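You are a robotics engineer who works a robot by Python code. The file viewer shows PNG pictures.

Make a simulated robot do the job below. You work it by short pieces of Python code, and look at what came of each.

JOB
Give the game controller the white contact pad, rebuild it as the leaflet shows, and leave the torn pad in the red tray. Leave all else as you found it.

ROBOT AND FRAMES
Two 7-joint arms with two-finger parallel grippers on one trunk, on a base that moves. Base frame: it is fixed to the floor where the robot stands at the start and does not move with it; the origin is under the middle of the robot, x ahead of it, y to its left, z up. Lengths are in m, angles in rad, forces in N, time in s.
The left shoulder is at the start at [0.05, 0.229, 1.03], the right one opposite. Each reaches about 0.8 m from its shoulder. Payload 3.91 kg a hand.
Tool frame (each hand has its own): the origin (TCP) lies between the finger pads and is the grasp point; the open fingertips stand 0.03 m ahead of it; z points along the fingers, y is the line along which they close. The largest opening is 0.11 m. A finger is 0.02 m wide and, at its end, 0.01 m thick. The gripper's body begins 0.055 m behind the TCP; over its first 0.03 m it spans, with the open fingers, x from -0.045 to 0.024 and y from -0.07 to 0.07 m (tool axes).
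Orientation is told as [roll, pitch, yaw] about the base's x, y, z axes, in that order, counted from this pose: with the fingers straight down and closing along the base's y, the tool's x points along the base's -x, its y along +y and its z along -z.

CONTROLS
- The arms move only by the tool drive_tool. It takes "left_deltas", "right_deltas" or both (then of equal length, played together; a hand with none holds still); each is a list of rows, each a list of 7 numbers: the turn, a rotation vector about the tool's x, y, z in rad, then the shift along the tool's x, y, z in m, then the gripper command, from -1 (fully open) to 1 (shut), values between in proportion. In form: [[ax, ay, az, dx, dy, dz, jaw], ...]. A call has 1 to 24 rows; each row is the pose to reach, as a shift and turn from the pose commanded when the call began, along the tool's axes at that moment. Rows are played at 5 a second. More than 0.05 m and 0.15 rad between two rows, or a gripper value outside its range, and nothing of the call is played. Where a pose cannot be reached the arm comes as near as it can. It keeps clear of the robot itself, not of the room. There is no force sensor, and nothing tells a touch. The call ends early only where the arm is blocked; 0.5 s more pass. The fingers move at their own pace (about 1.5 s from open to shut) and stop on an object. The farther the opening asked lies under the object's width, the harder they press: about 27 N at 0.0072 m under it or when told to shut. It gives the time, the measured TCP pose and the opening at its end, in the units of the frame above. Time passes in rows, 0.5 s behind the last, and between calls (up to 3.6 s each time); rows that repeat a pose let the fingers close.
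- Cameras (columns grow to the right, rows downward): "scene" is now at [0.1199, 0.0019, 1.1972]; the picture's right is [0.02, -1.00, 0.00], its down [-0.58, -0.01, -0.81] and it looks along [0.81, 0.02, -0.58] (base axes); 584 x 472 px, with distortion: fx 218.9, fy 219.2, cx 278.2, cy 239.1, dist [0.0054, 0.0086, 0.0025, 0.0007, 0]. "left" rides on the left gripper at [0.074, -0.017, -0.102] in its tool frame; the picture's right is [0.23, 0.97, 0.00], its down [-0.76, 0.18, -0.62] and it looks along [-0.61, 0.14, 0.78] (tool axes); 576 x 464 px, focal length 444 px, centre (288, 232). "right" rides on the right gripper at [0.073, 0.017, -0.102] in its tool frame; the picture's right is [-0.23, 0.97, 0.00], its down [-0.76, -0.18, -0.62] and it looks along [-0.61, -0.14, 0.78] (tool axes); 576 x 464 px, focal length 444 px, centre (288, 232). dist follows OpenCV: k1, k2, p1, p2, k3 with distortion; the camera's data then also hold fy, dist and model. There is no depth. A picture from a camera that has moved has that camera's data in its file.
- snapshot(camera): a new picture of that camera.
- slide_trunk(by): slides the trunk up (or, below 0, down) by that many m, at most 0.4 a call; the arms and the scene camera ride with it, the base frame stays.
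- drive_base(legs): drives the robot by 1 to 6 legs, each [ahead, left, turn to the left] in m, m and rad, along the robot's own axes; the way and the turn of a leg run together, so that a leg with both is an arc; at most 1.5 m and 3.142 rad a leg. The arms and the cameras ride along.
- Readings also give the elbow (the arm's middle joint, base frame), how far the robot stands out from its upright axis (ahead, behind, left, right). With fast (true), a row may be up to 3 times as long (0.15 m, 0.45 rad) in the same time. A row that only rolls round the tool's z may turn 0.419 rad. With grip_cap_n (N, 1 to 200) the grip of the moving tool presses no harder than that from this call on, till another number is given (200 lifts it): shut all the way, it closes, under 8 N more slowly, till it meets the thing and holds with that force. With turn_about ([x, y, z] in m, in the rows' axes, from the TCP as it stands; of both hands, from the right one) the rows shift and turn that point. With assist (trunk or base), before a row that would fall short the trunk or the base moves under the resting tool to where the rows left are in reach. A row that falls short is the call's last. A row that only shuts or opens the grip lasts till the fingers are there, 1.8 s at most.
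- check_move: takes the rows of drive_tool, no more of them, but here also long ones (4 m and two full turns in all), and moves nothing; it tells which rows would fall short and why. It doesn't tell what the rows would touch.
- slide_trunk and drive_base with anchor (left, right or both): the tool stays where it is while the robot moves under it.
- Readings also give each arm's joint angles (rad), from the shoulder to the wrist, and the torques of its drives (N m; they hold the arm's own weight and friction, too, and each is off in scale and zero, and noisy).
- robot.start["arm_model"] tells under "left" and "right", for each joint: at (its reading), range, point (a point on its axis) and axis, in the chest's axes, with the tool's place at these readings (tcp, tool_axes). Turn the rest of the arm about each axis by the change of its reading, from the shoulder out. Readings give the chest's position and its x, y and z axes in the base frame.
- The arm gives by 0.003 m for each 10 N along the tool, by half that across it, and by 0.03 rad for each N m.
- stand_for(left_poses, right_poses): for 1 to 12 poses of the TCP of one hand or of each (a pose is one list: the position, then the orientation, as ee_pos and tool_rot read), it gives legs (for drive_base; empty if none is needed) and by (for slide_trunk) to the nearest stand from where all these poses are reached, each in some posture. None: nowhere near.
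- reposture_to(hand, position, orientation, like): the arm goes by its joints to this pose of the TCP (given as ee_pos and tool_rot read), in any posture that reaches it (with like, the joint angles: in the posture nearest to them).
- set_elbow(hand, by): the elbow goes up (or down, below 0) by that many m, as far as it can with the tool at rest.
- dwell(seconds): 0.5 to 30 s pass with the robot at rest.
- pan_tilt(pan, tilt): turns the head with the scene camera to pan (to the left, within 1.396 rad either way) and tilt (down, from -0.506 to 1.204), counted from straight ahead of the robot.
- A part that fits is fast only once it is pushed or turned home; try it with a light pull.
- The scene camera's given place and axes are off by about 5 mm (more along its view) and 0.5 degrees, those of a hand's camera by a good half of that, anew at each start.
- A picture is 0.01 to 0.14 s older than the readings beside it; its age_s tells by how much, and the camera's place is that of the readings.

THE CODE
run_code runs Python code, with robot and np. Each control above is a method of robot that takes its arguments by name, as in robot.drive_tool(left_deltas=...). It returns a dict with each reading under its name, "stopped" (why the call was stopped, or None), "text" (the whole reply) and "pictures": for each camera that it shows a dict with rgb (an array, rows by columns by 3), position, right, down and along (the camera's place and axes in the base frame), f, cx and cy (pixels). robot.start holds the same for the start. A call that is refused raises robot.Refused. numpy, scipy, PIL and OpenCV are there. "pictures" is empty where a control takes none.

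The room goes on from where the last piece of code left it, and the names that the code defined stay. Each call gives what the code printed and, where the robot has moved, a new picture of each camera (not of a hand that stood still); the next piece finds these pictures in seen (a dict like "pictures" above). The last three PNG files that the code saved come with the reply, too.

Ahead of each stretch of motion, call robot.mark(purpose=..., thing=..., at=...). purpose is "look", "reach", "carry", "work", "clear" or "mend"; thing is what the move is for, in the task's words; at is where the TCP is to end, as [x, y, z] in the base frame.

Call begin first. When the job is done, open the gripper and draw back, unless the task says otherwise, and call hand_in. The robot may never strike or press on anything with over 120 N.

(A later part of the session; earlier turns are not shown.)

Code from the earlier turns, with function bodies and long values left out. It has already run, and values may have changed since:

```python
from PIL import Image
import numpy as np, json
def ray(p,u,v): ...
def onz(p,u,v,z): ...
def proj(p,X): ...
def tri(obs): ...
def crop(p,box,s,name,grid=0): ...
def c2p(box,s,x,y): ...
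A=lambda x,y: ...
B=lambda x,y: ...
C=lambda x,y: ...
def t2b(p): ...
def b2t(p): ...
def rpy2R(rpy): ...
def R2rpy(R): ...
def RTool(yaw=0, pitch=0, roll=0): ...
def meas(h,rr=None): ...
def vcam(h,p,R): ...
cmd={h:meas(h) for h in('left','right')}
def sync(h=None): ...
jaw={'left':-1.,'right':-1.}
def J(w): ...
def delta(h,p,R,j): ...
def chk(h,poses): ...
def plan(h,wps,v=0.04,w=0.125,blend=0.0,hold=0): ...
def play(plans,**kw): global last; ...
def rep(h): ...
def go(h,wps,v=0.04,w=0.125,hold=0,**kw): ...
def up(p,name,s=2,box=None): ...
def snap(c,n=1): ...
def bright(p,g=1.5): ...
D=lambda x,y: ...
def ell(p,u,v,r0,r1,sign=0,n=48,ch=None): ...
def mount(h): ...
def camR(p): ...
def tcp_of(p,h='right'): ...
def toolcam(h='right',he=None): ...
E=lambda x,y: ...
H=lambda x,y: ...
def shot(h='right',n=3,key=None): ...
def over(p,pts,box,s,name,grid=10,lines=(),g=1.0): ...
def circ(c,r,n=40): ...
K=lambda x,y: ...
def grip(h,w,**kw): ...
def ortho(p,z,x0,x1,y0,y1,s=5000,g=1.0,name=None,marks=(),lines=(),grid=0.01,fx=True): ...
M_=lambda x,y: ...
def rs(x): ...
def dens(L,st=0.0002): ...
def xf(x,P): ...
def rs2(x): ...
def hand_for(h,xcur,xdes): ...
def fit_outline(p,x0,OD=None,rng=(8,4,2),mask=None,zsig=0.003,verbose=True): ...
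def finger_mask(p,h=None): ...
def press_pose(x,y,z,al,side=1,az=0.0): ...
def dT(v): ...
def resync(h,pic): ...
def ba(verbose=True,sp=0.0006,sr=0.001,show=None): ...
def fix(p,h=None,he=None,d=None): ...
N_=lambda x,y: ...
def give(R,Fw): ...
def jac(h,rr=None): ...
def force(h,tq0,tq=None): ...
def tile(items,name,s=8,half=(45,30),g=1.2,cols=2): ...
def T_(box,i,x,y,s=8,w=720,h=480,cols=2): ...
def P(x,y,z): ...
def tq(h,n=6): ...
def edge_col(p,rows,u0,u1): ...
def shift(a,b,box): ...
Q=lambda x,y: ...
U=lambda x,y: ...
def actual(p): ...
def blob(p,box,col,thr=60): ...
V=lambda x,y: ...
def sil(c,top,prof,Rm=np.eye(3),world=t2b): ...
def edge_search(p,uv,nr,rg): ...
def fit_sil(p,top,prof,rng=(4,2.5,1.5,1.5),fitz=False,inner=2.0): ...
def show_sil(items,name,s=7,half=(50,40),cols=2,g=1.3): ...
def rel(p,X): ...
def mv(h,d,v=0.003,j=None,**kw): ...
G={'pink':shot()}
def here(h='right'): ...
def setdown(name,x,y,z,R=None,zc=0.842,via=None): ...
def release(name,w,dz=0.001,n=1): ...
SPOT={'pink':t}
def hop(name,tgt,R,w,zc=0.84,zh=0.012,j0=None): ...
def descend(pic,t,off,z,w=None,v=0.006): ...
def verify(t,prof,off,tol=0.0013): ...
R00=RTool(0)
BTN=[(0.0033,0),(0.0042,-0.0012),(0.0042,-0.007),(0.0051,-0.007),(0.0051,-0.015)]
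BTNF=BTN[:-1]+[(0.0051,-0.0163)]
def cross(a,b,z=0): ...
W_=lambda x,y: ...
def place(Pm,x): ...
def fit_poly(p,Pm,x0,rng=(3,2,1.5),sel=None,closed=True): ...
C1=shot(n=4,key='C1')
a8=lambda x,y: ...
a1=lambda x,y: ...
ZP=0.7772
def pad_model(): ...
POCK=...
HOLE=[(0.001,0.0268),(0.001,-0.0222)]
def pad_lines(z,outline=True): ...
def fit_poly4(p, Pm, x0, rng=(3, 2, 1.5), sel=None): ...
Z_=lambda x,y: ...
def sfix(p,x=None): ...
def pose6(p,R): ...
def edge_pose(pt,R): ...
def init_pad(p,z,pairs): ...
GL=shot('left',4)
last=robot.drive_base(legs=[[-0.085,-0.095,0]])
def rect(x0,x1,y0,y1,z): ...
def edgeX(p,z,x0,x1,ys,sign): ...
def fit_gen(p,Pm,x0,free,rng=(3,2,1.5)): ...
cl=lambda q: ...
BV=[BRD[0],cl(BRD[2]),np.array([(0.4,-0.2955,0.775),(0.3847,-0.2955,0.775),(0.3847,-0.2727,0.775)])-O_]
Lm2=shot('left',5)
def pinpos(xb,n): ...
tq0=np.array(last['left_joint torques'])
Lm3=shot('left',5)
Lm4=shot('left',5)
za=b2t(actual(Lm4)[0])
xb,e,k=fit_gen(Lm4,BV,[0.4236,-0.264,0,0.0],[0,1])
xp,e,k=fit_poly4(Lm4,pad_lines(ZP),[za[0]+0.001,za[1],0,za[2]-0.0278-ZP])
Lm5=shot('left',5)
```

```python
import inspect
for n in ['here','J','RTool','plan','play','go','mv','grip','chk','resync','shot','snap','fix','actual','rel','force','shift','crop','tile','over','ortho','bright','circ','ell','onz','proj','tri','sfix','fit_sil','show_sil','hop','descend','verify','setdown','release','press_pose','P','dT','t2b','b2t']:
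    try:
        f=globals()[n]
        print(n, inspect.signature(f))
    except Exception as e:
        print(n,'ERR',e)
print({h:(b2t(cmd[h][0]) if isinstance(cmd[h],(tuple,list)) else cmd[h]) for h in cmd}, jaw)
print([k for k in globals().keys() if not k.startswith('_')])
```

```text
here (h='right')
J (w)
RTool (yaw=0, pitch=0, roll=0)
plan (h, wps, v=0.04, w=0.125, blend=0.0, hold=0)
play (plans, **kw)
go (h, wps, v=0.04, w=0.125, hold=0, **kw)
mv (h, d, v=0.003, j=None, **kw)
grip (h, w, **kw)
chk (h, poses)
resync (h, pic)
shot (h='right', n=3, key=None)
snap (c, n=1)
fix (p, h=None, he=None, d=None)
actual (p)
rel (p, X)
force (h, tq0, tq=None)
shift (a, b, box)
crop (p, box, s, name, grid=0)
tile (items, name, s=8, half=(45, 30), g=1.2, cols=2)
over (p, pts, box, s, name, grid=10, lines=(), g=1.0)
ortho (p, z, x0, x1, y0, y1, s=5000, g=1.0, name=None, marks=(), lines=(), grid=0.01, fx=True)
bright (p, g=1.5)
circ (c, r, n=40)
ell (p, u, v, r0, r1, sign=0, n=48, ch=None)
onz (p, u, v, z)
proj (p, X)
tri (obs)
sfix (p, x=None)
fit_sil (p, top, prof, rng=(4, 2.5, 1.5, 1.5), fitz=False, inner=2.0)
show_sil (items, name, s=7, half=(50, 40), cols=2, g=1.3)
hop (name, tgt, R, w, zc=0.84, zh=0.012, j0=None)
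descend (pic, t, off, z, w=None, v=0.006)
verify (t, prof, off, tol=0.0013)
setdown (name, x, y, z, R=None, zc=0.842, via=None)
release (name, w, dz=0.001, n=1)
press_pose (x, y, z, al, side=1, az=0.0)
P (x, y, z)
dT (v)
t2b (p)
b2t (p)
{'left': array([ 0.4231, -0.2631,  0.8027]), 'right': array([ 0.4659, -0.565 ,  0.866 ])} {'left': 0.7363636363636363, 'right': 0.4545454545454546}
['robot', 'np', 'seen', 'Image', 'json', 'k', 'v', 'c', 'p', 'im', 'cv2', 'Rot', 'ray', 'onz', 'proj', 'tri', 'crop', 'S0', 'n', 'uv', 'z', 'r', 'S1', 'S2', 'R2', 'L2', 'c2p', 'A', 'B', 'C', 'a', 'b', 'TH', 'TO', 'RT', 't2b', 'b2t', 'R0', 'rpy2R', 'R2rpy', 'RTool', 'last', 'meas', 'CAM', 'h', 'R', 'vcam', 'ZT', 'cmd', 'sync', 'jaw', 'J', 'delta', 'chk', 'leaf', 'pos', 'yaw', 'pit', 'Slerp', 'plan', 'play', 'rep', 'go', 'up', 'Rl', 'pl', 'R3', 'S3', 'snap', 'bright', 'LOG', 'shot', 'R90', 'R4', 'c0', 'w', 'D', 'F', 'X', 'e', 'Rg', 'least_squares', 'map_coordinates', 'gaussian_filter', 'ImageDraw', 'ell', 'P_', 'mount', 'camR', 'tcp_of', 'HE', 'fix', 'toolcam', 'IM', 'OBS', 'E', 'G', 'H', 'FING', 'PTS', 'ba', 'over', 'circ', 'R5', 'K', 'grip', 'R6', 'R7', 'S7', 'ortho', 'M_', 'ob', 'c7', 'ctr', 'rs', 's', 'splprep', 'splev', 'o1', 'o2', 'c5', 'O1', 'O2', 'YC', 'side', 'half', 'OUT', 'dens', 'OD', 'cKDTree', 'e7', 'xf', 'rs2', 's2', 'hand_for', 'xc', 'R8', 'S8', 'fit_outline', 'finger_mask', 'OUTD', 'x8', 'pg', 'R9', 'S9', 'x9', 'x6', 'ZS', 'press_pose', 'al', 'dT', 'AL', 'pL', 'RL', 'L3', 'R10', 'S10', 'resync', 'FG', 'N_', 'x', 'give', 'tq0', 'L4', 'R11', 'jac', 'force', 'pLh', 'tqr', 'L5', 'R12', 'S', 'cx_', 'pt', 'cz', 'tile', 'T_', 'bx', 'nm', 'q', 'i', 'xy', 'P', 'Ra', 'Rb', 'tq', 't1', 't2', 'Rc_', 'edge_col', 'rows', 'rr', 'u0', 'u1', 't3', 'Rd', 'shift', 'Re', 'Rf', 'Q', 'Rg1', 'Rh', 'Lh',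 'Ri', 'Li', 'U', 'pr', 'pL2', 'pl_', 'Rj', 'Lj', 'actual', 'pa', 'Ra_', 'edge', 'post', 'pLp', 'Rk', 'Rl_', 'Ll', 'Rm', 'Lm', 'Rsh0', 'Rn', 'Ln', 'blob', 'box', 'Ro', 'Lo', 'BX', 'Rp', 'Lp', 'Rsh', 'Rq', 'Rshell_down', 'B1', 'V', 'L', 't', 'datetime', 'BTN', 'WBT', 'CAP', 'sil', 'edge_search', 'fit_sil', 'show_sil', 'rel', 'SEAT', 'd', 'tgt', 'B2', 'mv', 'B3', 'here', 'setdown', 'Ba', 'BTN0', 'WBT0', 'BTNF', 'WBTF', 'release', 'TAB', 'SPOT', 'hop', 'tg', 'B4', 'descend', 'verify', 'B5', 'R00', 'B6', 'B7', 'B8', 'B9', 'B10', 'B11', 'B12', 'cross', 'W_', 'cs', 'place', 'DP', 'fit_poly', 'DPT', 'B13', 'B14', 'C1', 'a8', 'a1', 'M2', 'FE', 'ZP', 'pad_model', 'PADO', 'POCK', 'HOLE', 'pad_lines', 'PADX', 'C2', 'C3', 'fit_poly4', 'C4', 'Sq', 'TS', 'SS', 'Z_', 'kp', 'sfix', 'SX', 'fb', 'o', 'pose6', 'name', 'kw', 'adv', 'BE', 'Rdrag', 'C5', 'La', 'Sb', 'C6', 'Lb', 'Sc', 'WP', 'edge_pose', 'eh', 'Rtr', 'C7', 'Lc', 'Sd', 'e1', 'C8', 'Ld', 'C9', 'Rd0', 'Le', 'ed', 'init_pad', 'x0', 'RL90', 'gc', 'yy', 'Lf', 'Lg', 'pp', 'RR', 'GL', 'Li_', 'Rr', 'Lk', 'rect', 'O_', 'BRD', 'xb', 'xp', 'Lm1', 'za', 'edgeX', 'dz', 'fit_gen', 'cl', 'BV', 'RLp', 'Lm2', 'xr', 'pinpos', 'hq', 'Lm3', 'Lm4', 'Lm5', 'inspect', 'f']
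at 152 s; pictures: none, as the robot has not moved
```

```python
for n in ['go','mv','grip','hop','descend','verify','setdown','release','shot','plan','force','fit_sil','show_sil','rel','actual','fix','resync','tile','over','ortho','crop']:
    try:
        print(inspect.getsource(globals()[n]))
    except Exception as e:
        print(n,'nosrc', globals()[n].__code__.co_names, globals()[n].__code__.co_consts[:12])
Image.fromarray(bright(Lm5,1.3) if isinstance(bright(Lm5,1.3),np.ndarray) else np.array(bright(Lm5,1.3))).resize((1152,928)).save('a.png')
s_=snap('scene',3)
crop(s_,(200,200,480,420),4,'b.png')
```

```text
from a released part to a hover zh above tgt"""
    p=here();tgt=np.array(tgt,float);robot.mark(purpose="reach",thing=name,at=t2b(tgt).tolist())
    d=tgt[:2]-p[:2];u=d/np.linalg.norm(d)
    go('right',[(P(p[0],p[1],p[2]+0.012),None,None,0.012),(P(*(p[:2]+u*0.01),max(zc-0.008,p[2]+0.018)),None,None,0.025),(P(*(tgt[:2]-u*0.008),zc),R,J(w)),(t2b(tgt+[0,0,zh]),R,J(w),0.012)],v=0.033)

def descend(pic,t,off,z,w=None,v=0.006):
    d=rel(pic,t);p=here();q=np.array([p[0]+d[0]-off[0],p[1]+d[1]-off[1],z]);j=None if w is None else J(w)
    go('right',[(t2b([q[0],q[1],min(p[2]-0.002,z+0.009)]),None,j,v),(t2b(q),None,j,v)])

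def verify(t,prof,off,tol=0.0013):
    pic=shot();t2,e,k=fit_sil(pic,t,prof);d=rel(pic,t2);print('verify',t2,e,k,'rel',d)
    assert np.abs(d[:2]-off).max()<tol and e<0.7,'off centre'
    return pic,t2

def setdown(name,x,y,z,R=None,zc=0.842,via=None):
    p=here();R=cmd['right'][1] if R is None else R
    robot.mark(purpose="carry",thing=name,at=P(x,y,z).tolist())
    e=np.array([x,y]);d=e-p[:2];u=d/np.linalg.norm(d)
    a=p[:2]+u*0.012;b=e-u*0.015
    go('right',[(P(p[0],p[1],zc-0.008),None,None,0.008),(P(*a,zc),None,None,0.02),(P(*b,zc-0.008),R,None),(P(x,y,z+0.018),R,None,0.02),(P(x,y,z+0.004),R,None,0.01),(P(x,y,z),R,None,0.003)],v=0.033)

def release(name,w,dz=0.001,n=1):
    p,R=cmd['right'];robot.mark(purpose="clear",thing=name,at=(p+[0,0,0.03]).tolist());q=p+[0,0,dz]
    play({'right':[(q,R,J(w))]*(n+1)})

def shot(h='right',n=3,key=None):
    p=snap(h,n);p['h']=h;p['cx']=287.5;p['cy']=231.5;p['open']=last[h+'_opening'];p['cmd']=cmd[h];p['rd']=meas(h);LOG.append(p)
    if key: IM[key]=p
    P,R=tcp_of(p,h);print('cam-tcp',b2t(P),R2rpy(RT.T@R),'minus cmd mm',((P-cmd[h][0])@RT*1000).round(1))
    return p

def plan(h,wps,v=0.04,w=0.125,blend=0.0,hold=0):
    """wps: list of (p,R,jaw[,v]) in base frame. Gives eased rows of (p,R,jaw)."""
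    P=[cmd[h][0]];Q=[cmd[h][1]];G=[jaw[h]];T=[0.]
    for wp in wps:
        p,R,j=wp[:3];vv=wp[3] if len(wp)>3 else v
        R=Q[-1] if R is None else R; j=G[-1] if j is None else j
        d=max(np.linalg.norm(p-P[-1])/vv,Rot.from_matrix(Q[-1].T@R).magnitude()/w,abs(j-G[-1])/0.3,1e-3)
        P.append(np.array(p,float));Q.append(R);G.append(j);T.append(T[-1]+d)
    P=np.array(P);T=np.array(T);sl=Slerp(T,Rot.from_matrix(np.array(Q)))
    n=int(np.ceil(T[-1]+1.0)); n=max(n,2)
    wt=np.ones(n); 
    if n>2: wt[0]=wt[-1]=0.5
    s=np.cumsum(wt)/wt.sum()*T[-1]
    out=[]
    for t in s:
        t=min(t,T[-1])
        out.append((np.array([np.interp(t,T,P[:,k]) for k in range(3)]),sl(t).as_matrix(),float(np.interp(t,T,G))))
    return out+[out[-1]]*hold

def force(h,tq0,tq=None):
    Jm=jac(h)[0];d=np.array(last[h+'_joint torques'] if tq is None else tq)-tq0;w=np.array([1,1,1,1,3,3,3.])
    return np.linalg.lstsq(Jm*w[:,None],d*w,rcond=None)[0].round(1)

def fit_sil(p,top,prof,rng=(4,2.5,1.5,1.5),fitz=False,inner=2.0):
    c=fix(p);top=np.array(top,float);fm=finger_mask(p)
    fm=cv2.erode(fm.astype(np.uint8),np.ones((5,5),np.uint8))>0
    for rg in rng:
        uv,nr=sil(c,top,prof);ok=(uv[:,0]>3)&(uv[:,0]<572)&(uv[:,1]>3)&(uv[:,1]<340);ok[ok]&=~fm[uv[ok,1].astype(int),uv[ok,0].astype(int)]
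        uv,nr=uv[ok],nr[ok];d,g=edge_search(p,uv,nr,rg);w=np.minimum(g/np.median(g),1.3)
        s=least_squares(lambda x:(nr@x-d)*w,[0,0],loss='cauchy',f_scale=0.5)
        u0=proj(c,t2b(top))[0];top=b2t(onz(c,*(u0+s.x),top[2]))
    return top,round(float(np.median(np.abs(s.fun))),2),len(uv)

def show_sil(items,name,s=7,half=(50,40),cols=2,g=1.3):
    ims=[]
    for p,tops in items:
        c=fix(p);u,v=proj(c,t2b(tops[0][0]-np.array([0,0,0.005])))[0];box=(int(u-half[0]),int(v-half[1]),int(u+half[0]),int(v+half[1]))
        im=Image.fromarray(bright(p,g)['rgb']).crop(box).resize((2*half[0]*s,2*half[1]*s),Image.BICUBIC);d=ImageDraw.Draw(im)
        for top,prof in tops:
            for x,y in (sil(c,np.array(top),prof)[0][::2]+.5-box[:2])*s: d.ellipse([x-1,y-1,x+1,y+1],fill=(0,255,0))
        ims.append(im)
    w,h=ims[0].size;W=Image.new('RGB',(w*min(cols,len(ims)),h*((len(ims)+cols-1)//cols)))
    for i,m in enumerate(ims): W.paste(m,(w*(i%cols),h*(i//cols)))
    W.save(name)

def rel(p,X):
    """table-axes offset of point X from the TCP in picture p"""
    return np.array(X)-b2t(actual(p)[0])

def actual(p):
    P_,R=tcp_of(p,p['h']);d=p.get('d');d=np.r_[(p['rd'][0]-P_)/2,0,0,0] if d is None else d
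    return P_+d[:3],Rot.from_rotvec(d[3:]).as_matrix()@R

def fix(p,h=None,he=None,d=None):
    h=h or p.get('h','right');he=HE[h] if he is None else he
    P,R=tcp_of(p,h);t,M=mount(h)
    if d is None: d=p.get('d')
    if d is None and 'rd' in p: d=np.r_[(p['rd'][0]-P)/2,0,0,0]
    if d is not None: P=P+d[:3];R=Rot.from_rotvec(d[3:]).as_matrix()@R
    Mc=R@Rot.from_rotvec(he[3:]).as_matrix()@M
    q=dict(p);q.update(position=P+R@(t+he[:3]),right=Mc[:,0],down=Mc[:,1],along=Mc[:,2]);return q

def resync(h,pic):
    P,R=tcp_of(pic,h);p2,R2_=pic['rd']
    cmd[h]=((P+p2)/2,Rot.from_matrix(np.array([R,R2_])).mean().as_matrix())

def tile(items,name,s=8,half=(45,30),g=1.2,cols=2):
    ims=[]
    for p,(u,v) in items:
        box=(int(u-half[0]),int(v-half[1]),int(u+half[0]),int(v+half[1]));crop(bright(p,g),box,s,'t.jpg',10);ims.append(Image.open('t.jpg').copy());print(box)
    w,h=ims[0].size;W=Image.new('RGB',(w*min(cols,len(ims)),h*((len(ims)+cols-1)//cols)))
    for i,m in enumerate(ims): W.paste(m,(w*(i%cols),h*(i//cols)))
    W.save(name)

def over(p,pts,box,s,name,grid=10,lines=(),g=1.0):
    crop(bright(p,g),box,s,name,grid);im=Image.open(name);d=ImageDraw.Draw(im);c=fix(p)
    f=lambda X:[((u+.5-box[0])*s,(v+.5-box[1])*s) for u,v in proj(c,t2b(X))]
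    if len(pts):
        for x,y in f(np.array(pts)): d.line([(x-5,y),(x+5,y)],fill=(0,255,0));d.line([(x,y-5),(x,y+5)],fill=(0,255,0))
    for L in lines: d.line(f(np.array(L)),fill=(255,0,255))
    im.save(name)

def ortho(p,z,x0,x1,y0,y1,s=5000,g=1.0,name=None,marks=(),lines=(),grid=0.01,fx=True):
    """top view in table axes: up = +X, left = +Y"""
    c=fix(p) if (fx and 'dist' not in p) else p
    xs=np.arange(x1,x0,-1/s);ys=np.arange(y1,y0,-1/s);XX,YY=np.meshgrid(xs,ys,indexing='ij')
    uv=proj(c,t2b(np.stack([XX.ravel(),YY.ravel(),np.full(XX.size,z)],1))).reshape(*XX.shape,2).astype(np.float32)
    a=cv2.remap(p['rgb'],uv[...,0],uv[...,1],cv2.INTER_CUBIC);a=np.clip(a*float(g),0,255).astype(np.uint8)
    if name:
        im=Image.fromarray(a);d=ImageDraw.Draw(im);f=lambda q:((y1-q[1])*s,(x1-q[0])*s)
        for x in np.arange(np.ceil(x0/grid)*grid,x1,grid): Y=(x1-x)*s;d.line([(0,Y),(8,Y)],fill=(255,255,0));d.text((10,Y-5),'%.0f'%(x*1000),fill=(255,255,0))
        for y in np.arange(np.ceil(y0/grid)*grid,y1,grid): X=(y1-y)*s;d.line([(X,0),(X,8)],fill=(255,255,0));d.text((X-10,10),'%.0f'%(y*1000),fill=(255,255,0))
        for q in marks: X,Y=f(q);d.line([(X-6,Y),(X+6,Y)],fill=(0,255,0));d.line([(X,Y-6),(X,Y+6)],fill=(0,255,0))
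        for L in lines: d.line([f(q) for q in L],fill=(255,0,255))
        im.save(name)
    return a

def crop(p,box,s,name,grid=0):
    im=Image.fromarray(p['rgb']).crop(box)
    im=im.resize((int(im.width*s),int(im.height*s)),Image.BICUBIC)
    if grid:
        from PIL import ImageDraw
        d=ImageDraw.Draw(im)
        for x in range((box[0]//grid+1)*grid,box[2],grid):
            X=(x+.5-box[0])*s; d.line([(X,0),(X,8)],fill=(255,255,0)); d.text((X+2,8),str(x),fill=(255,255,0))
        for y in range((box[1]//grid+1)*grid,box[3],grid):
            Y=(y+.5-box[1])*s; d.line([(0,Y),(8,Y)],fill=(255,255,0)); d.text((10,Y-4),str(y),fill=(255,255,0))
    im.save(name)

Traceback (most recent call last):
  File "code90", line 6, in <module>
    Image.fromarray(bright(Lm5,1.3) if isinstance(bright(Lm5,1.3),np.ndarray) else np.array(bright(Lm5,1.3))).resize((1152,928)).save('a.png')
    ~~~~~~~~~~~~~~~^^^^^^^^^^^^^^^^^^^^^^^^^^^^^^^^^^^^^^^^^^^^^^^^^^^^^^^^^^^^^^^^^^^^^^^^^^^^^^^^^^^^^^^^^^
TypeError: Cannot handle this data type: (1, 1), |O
at 152 s; pictures: none, as the robot has not moved
```

```python
crop(bright(Lm5,1.3),(0,0,576,464),2,'a.png',50)
s_=snap('scene',3)
crop(s_,(200,200,480,420),4,'b.png')
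```

```text
at 152 s; pictures: a.png, b.png
```

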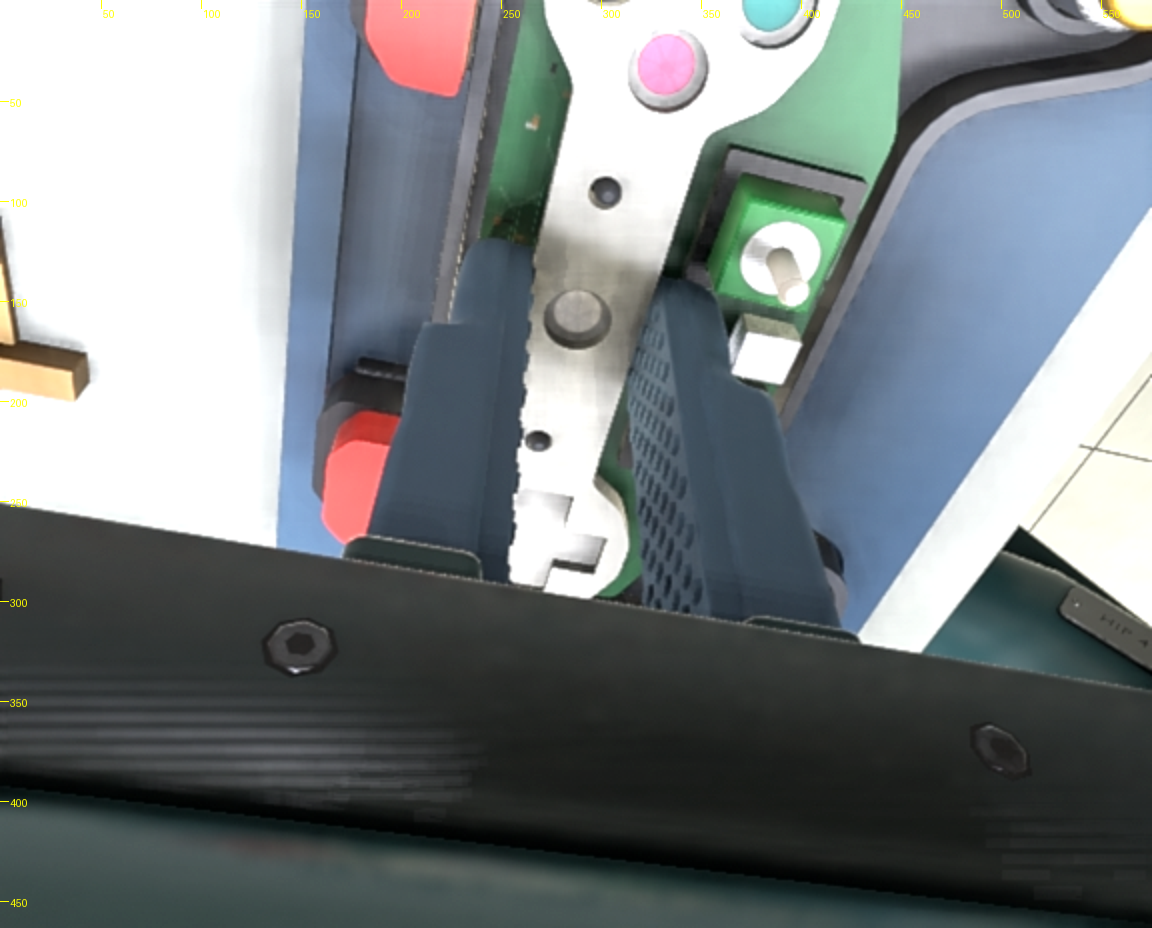

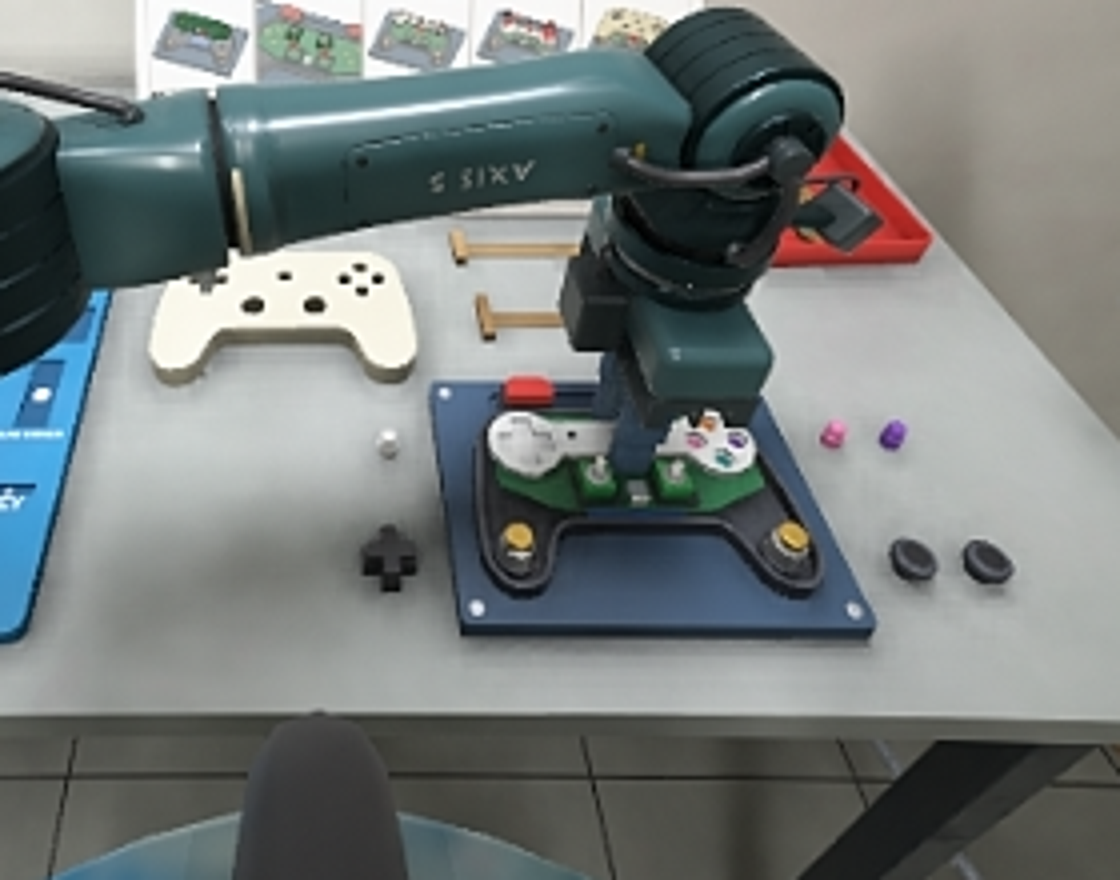

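```python
robot.mark(purpose="clear",thing="white contact pad",at=P(0.4231,-0.2633,0.820).tolist())
R=cmd['left'][1]
play({'left':[(P(0.4231,-0.2631,0.8055),R,J(0.0145)),(P(0.4231,-0.2631,0.8060),R,J(0.025)),(P(0.4231,-0.2631,0.8068),R,J(0.025)),(P(0.4231,-0.2632,0.810),R,J(0.025)),(P(0.4231,-0.2633,0.815),R,J(0.025)),(P(0.4231,-0.2634,0.819),R,J(0.025))]})
Ln1=shot('left'); print(force('left',tq0))
crop(bright(Ln1,1.1),(140,0,460,330),3.4,'a.png',50)
```

```text
left t 153.4 T [ 0.424  -0.2637  0.8211] rpy [0.005 0.    1.578] err mm [ 0.9 -0.3  2.1] open 0.0252 q [1.435, -0.271, -1.466, 1.175, -1.742, 1.649, -0.129]
cam-tcp [ 0.423  -0.2633  0.8197] [ 0.0055 -0.0005  1.5783] minus cmd mm [-0.1  0.1  0.7]
[-0.3  0.7  1.5]
at 153 s; pictures: scene, left, a.png
```

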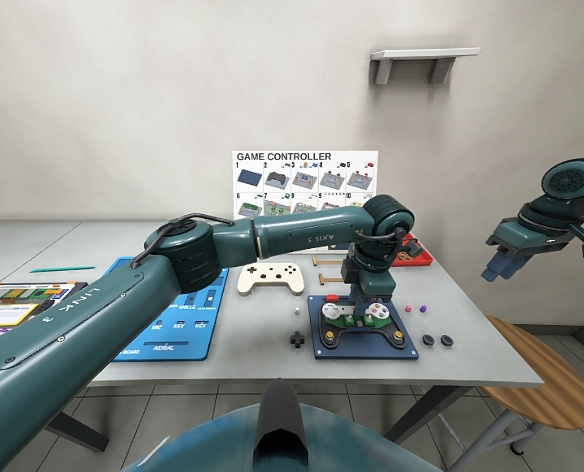

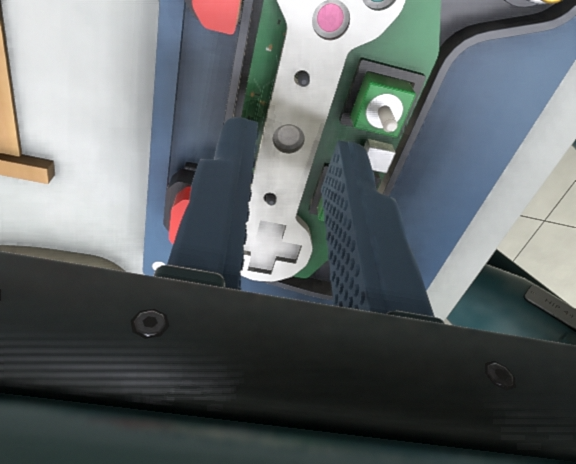

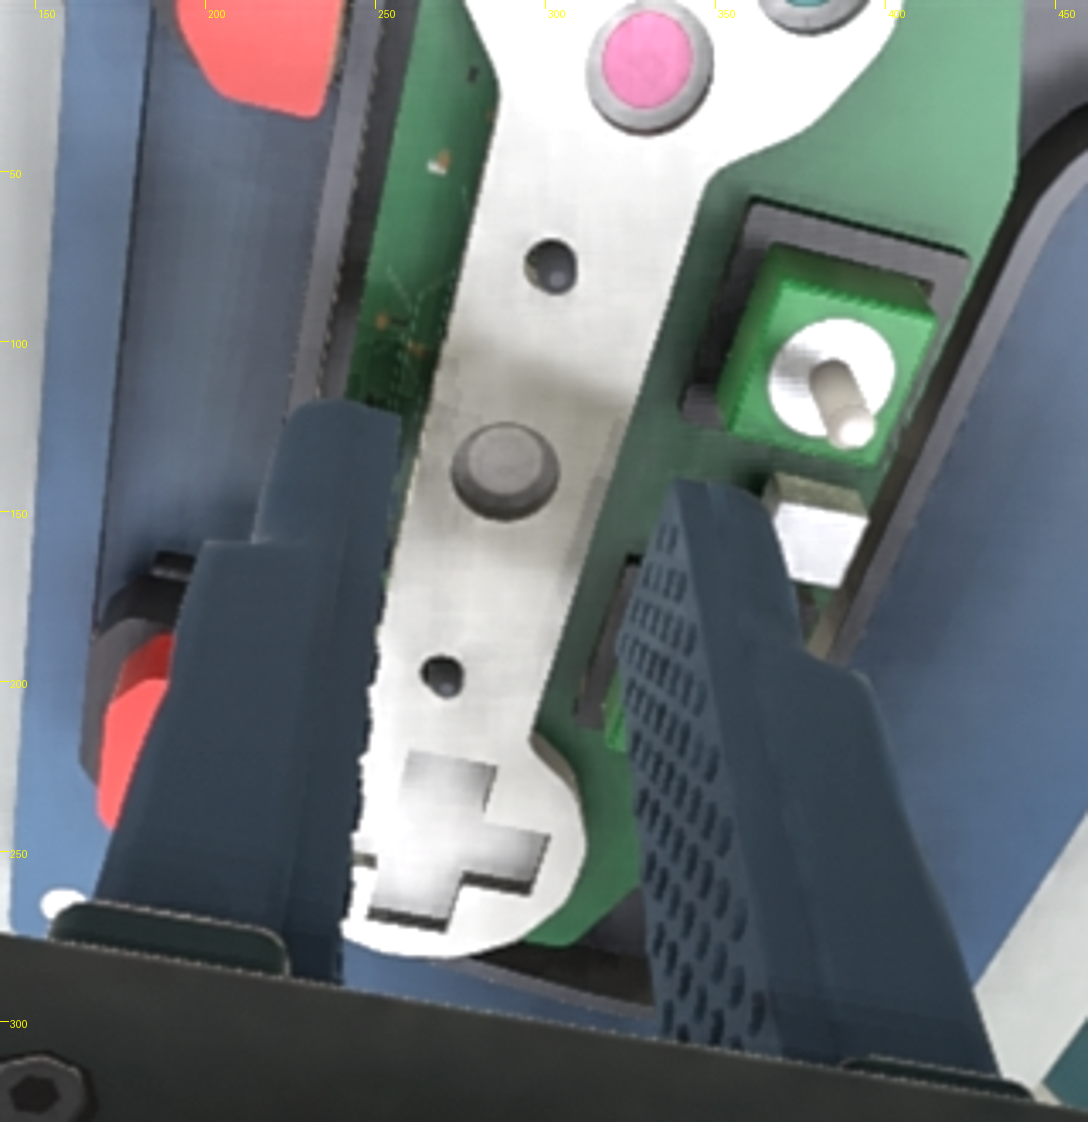

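```python
print(HOLE, POCK)
robot.mark(purpose="work",thing="white contact pad",at=P(0.4235,-0.2637,0.8077).tolist())
R=cmd['left'][1]
play({'left':[(P(0.4232,-0.2635,0.818),R,J(0.010)),(P(0.4233,-0.2636,0.816),R,J(0.003)),(P(0.4233,-0.2636,0.812),R,J(0.003)),(P(0.4233,-0.2636,0.8085),R,J(0.003)),(P(0.4233,-0.2636,0.8055),R,J(0.003)),(P(0.4233,-0.2636,0.803),R,J(0.003)),(P(0.4233,-0.2636,0.801),R,J(0.003))]})
Ln2=shot('left'); print(force('left',tq0))
crop(bright(Ln2,1.1),(140,0,460,330),3.4,'a.png',50)
```

```text
[(0.001, 0.0268), (0.001, -0.0222)] {'white': (0, 0), 'pink': (-0.003, -0.0412), 'purple': (-0.003, -0.0638), 'orange': (0.0083, -0.0525), 'teal': (-0.0143, -0.0525)}
left t 155.0 T [ 0.4221 -0.2646  0.8092] rpy [-0.008  0.002  1.578] err mm [-1.2 -1.   8.2] open 0.002 q [1.419, -0.271, -1.487, 1.175, -1.759, 1.627, -0.127]
cam-tcp [ 0.4223 -0.2624  0.809 ] [-0.0055  0.0012  1.5778] minus cmd mm [-1.   1.2  8. ]
[ -0.1  -2.4 -16.5]
at 155 s; pictures: scene, left, a.png
```

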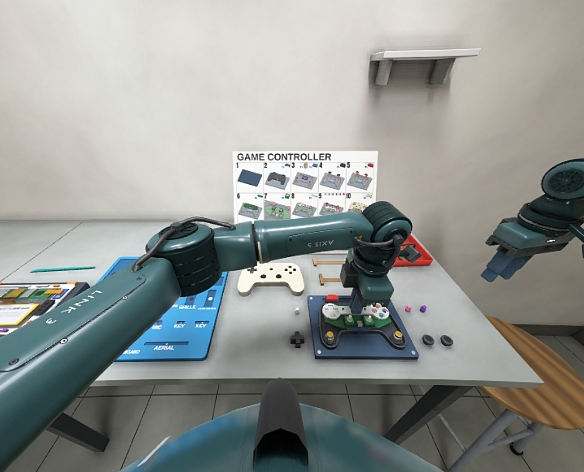

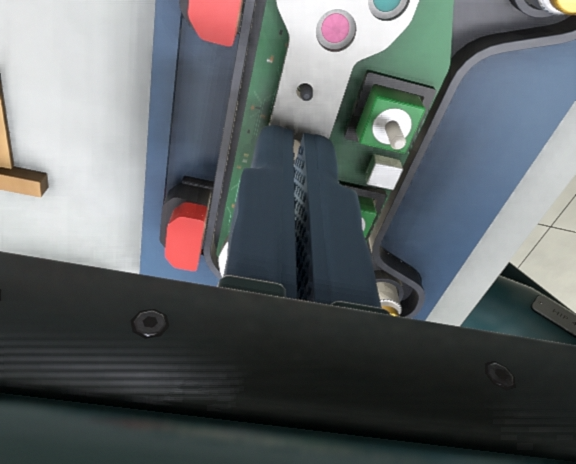

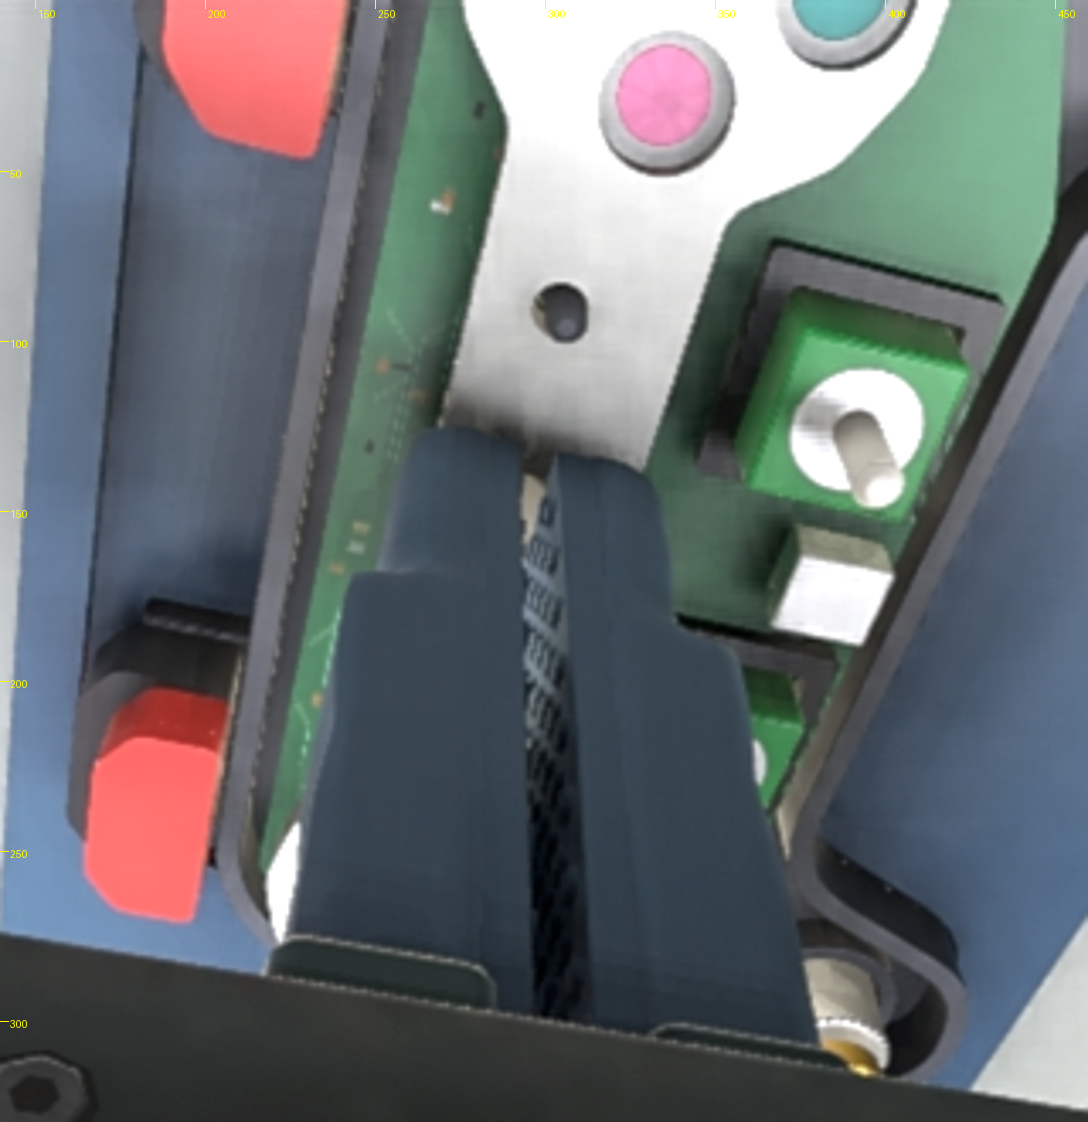

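```python
O=np.array([0.4235,-0.2637])
items=[]
for p in [G['pad'],C1,Lm5,Ln1,Ln2]:
    uv=proj(fix(p),t2b([O[0]+0.001,O[1]-0.0222,0.778]))[0]; items.append((p,uv)); print(uv, b2t(actual(p)[0]))
tile(items,'a.png',s=12,half=(22,20),g=1.0,cols=3)
```

```text
[262.4332 110.3866] [ 0.4223 -0.2624  0.8069]
[277.0235  96.6135] [ 0.4231 -0.2754  0.8497]
[303.7839  92.6595] [ 0.4232 -0.2635  0.8074]
[303.4869  77.6713] [ 0.4235 -0.2635  0.8204]
[301.5968  89.8805] [ 0.4222 -0.2635  0.8091]
(240, 90, 284, 130)
(255, 76, 299, 116)
(281, 72, 325, 112)
(281, 57, 325, 97)
(279, 69, 323, 109)
at 155 s; pictures: a.png
```

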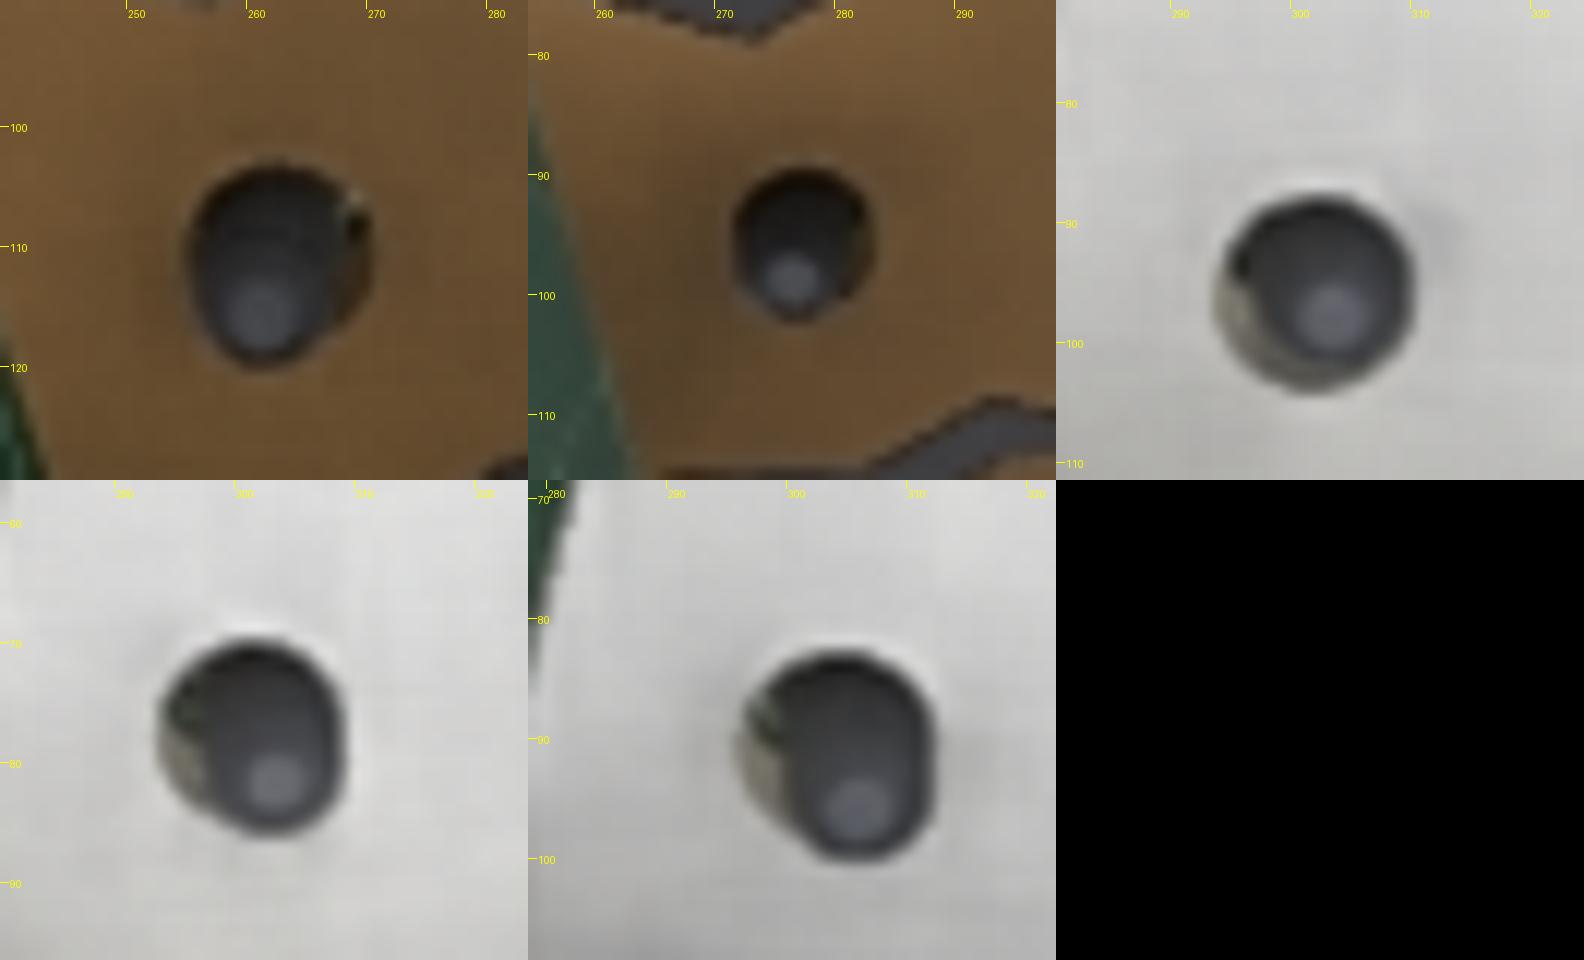

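```python
print(BTN,BTNF,SPOT, [ (k,G[k]['open'],b2t(G[k]['cmd'][0])) for k in G])
RLv=cmd['left'][1]
pl=plan('left',[(P(0.4233,-0.2636,0.812),None,None,0.008),(P(0.4233,-0.2600,0.842),None,None,0.025),(P(0.42,-0.22,0.872),None,J(0.02)),(P(0.40,0.10,0.90),None,J(0.05))],v=0.042)
t=np.array([0.4973,-0.3652,0.7663])
pr=plan('right',[(P(0.492,-0.385,0.84),R00,J(0.018)),(P(t[0],t[1],0.803),R00,J(0.018),0.015)],v=0.033)
pr=[(cmd['right'][0],cmd['right'][1],jaw['right'])]*5+pr
print(len(pl),len(pr))
for i in range(max(len(pl),len(pr))):
    a=pl[min(i,len(pl)-1)][0];b=pr[min(i,len(pr)-1)][0];print(i,b2t(a),b2t(b),round(np.linalg.norm(a-b),3))
print(chk('left',[(pl[-1][0],pl[-1][1])])); print(chk('right',[(pr[-1][0],pr[-1][1]),(P(t[0],t[1],0.789),R00),(P(0.4092,-0.3162,0.815),R00),(P(0.4318,-0.3162,0.815),R00)]))
```

```text
[(0.0033, 0), (0.0042, -0.0012), (0.0042, -0.007), (0.0051, -0.007), (0.0051, -0.015)] [(0.0033, 0), (0.0042, -0.0012), (0.0042, -0.007), (0.0051, -0.007), (0.0051, -0.0163)] {'pink': array([ 0.4413, -0.3969,  0.7663]), 'purple': array([ 0.4394, -0.4296,  0.7663]), 'orange': array([ 0.5306, -0.3643,  0.7663]), 'teal': array([ 0.4973, -0.3652,  0.7663]), 'white': array([ 0.4351, -0.1394,  0.7663]), 'dpad': array([ 0.3689, -0.1357,  0.0092])} [('pink', 0.0072, array([ 0.4205, -0.3002,  0.8155])), ('purple', 0.0069, array([ 0.4209, -0.3331,  0.8155])), ('orange', 0.0073, array([ 0.4329, -0.317 ,  0.8155])), ('teal', 0.0071, array([ 0.4102, -0.3174,  0.8155])), ('white', 0.007, array([ 0.4236, -0.2645,  0.8155])), ('dpad', 0.0237, array([ 0.4208, -0.2116,  0.8155])), ('pad', 0.0188, array([ 0.4224, -0.2636,  0.8058]))]
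13 15
0 [ 0.4233 -0.2636  0.8048] [ 0.4659 -0.565   0.866 ] 0.311
1 [ 0.4233 -0.2634  0.8134] [ 0.4659 -0.565   0.866 ] 0.309
2 [ 0.4233 -0.2606  0.837 ] [ 0.4659 -0.565   0.866 ] 0.309
3 [ 0.4212 -0.2348  0.8609] [ 0.4659 -0.565   0.866 ] 0.333
4 [ 0.4187 -0.1986  0.8739] [ 0.4659 -0.565   0.866 ] 0.37
5 [ 0.4162 -0.1588  0.8774] [ 0.4681 -0.5499  0.8638] 0.395
6 [ 0.4137 -0.119   0.8808] [ 0.4724 -0.5198  0.8595] 0.406
7 [ 0.4112 -0.0791  0.8843] [ 0.4768 -0.4897  0.8551] 0.417
8 [ 0.4087 -0.0393  0.8878] [ 0.4812 -0.4596  0.8508] 0.428
9 [0.4062 0.0005 0.8913] [ 0.4856 -0.4294  0.8464] 0.439
10 [0.4037 0.0403 0.8948] [ 0.4899 -0.3993  0.8421] 0.451
11 [0.4012 0.0801 0.8983] [ 0.4929 -0.3816  0.8336] 0.475
12 [0.4 0.1 0.9] [ 0.4947 -0.375   0.8213] 0.491
13 [0.4 0.1 0.9] [ 0.4964 -0.3685  0.8091] 0.487
14 [0.4 0.1 0.9] [ 0.4973 -0.3652  0.803 ] 0.485
every row is in reach
right hand would fall short: row 3, 4 (row 3: the arm would meet the other arm; short by 0.084 m and 0.0 rad; the last pose is in reach with the trunk moved by 0.2 m; with assist the robot looks for a place from which the rows are in reach)
at 155 s; pictures: scene
```

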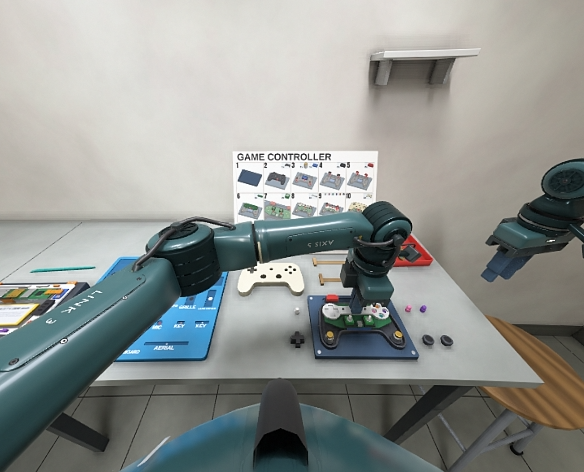

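```python
robot.mark(purpose="reach",thing="teal button",at=P(t[0],t[1],0.789).tolist())
play({'left':pl,'right':pr})
D1=shot('right'); tqr=np.array(last['right_joint torques'])
t1,e,k=fit_sil(D1,t,BTNF); print(t1,e,k,rel(D1,t1))
o1,e,k=fit_sil(D1,SPOT['orange'],BTNF); print(o1,e,k)
show_sil([(D1,[(t1,BTNF)]),(D1,[(o1,BTNF)])],'a.png')
s_=snap('scene',3); crop(s_,(280,260,460,380),6,'b.png')
```

```text
left t 158.6 T [0.3992 0.1001 0.9027] rpy [ 0.    -0.001  1.577] err mm [-0.8  0.1  2.7] open 0.0504 q [1.55, 0.92, -1.333, 2.115, -1.464, 1.768, -0.358]
right t 158.6 T [ 0.4965 -0.3637  0.8032] rpy [ 0.001  0.    -0.   ] err mm [-0.8  1.5  0.2] open 0.0179 q [1.354, 0.925, -1.398, 1.719, 1.443, -1.59, 0.782]
cam-tcp [ 0.4962 -0.3648  0.802 ] [-0.0003 -0.0006 -0.0039] minus cmd mm [-1.1  0.4 -1. ]
[ 0.4972 -0.3656  0.7663] 0.42 103 [ 0.0008 -0.0014 -0.0363]
[ 0.53   -0.364   0.7663] 0.22 53
at 159 s; pictures: scene, right, left, a.png, b.png
```

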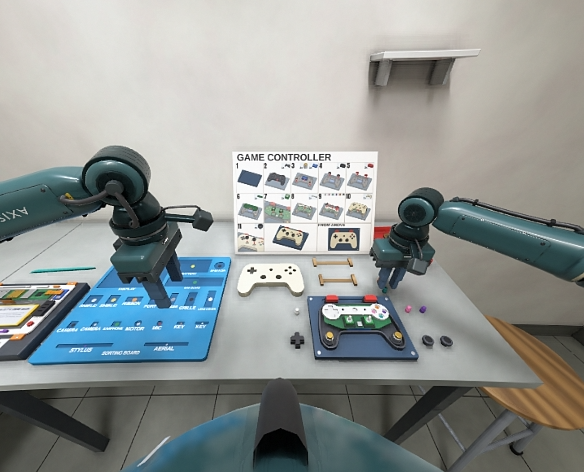

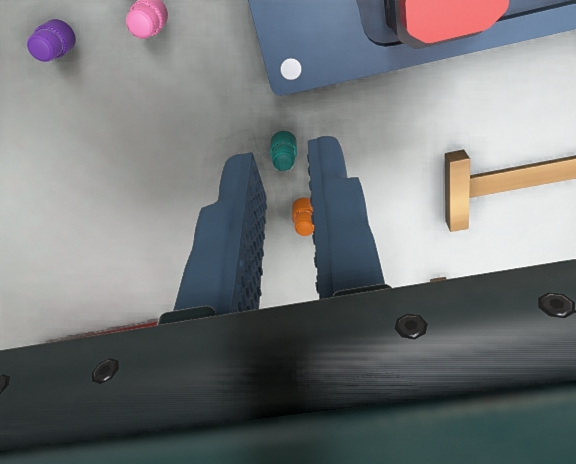

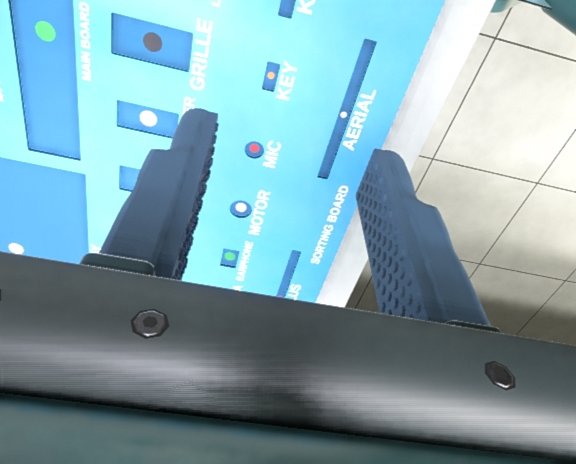

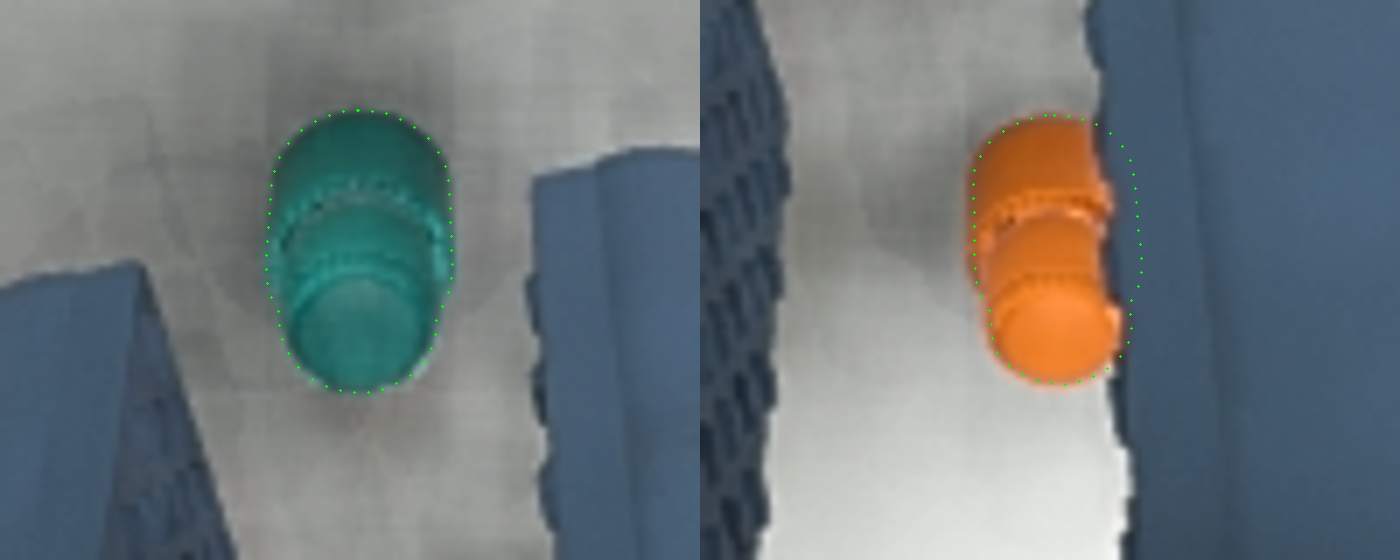

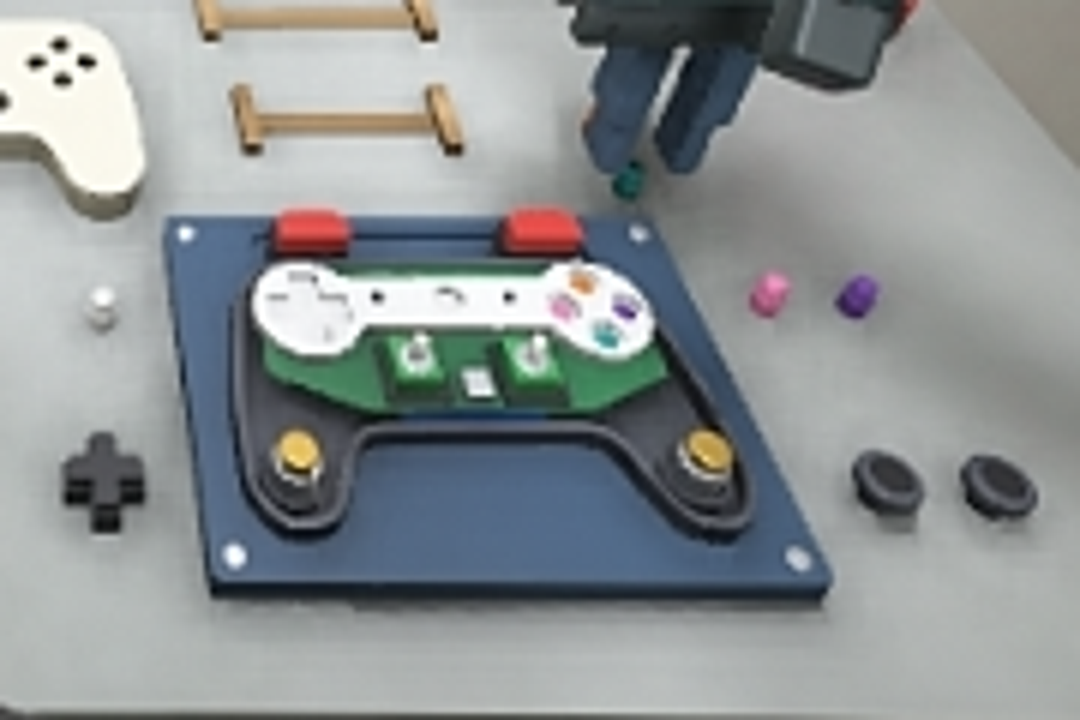

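```python
descend(D1,t1,(0,0),0.7893)
pic,t2=verify(t1,BTNF,np.array([0,0]))
grip('right',0.003)
D2=shot('right'); t3,e,k=fit_sil(D2,t2,BTNF); print(t3,e,k,rel(D2,t3))
g=G['teal']; tg_,e,k=fit_sil(g,np.array([0.4102,-0.3174,0.792]),BTN); print('ref',tg_,e,k,rel(g,tg_))
show_sil([(D2,[(t3,BTNF)]),(g,[(tg_,BTN)])],'a.png')
```

```text
right t 159.8 T [ 0.4973 -0.3663  0.789 ] rpy [ 0.001  0.    -0.002] err mm [-0.8  0.2 -0.3] open 0.0179 q [1.33, 0.923, -1.407, 1.707, 1.424, -1.562, 0.771]
cam-tcp [ 0.4976 -0.3659  0.7885] [-0.0007 -0.0003 -0.0014] minus cmd mm [-0.4  0.6 -0.8]
verify [ 0.4967 -0.3652  0.7663] 0.45 112 rel [-0.0008  0.0009 -0.0225]
right t 160.6 T [ 0.4981 -0.3669  0.7895] rpy [ 0.001  0.    -0.   ] err mm [ 0.  -0.3  0.2] open 0.0072 q [1.33, 0.925, -1.407, 1.709, 1.424, -1.564, 0.773]
cam-tcp [ 0.497  -0.3667  0.7895] [-0.001  -0.0015 -0.0024] minus cmd mm [-1.1 -0.2  0.2]
[ 0.4975 -0.3669  0.7663] 0.08 13 [-0.     -0.0001 -0.0232]
ref [ 0.4102 -0.3181  0.792 ] 0.07 13 [ 0.001  -0.001  -0.0243]
at 161 s; pictures: scene, right, a.png
```

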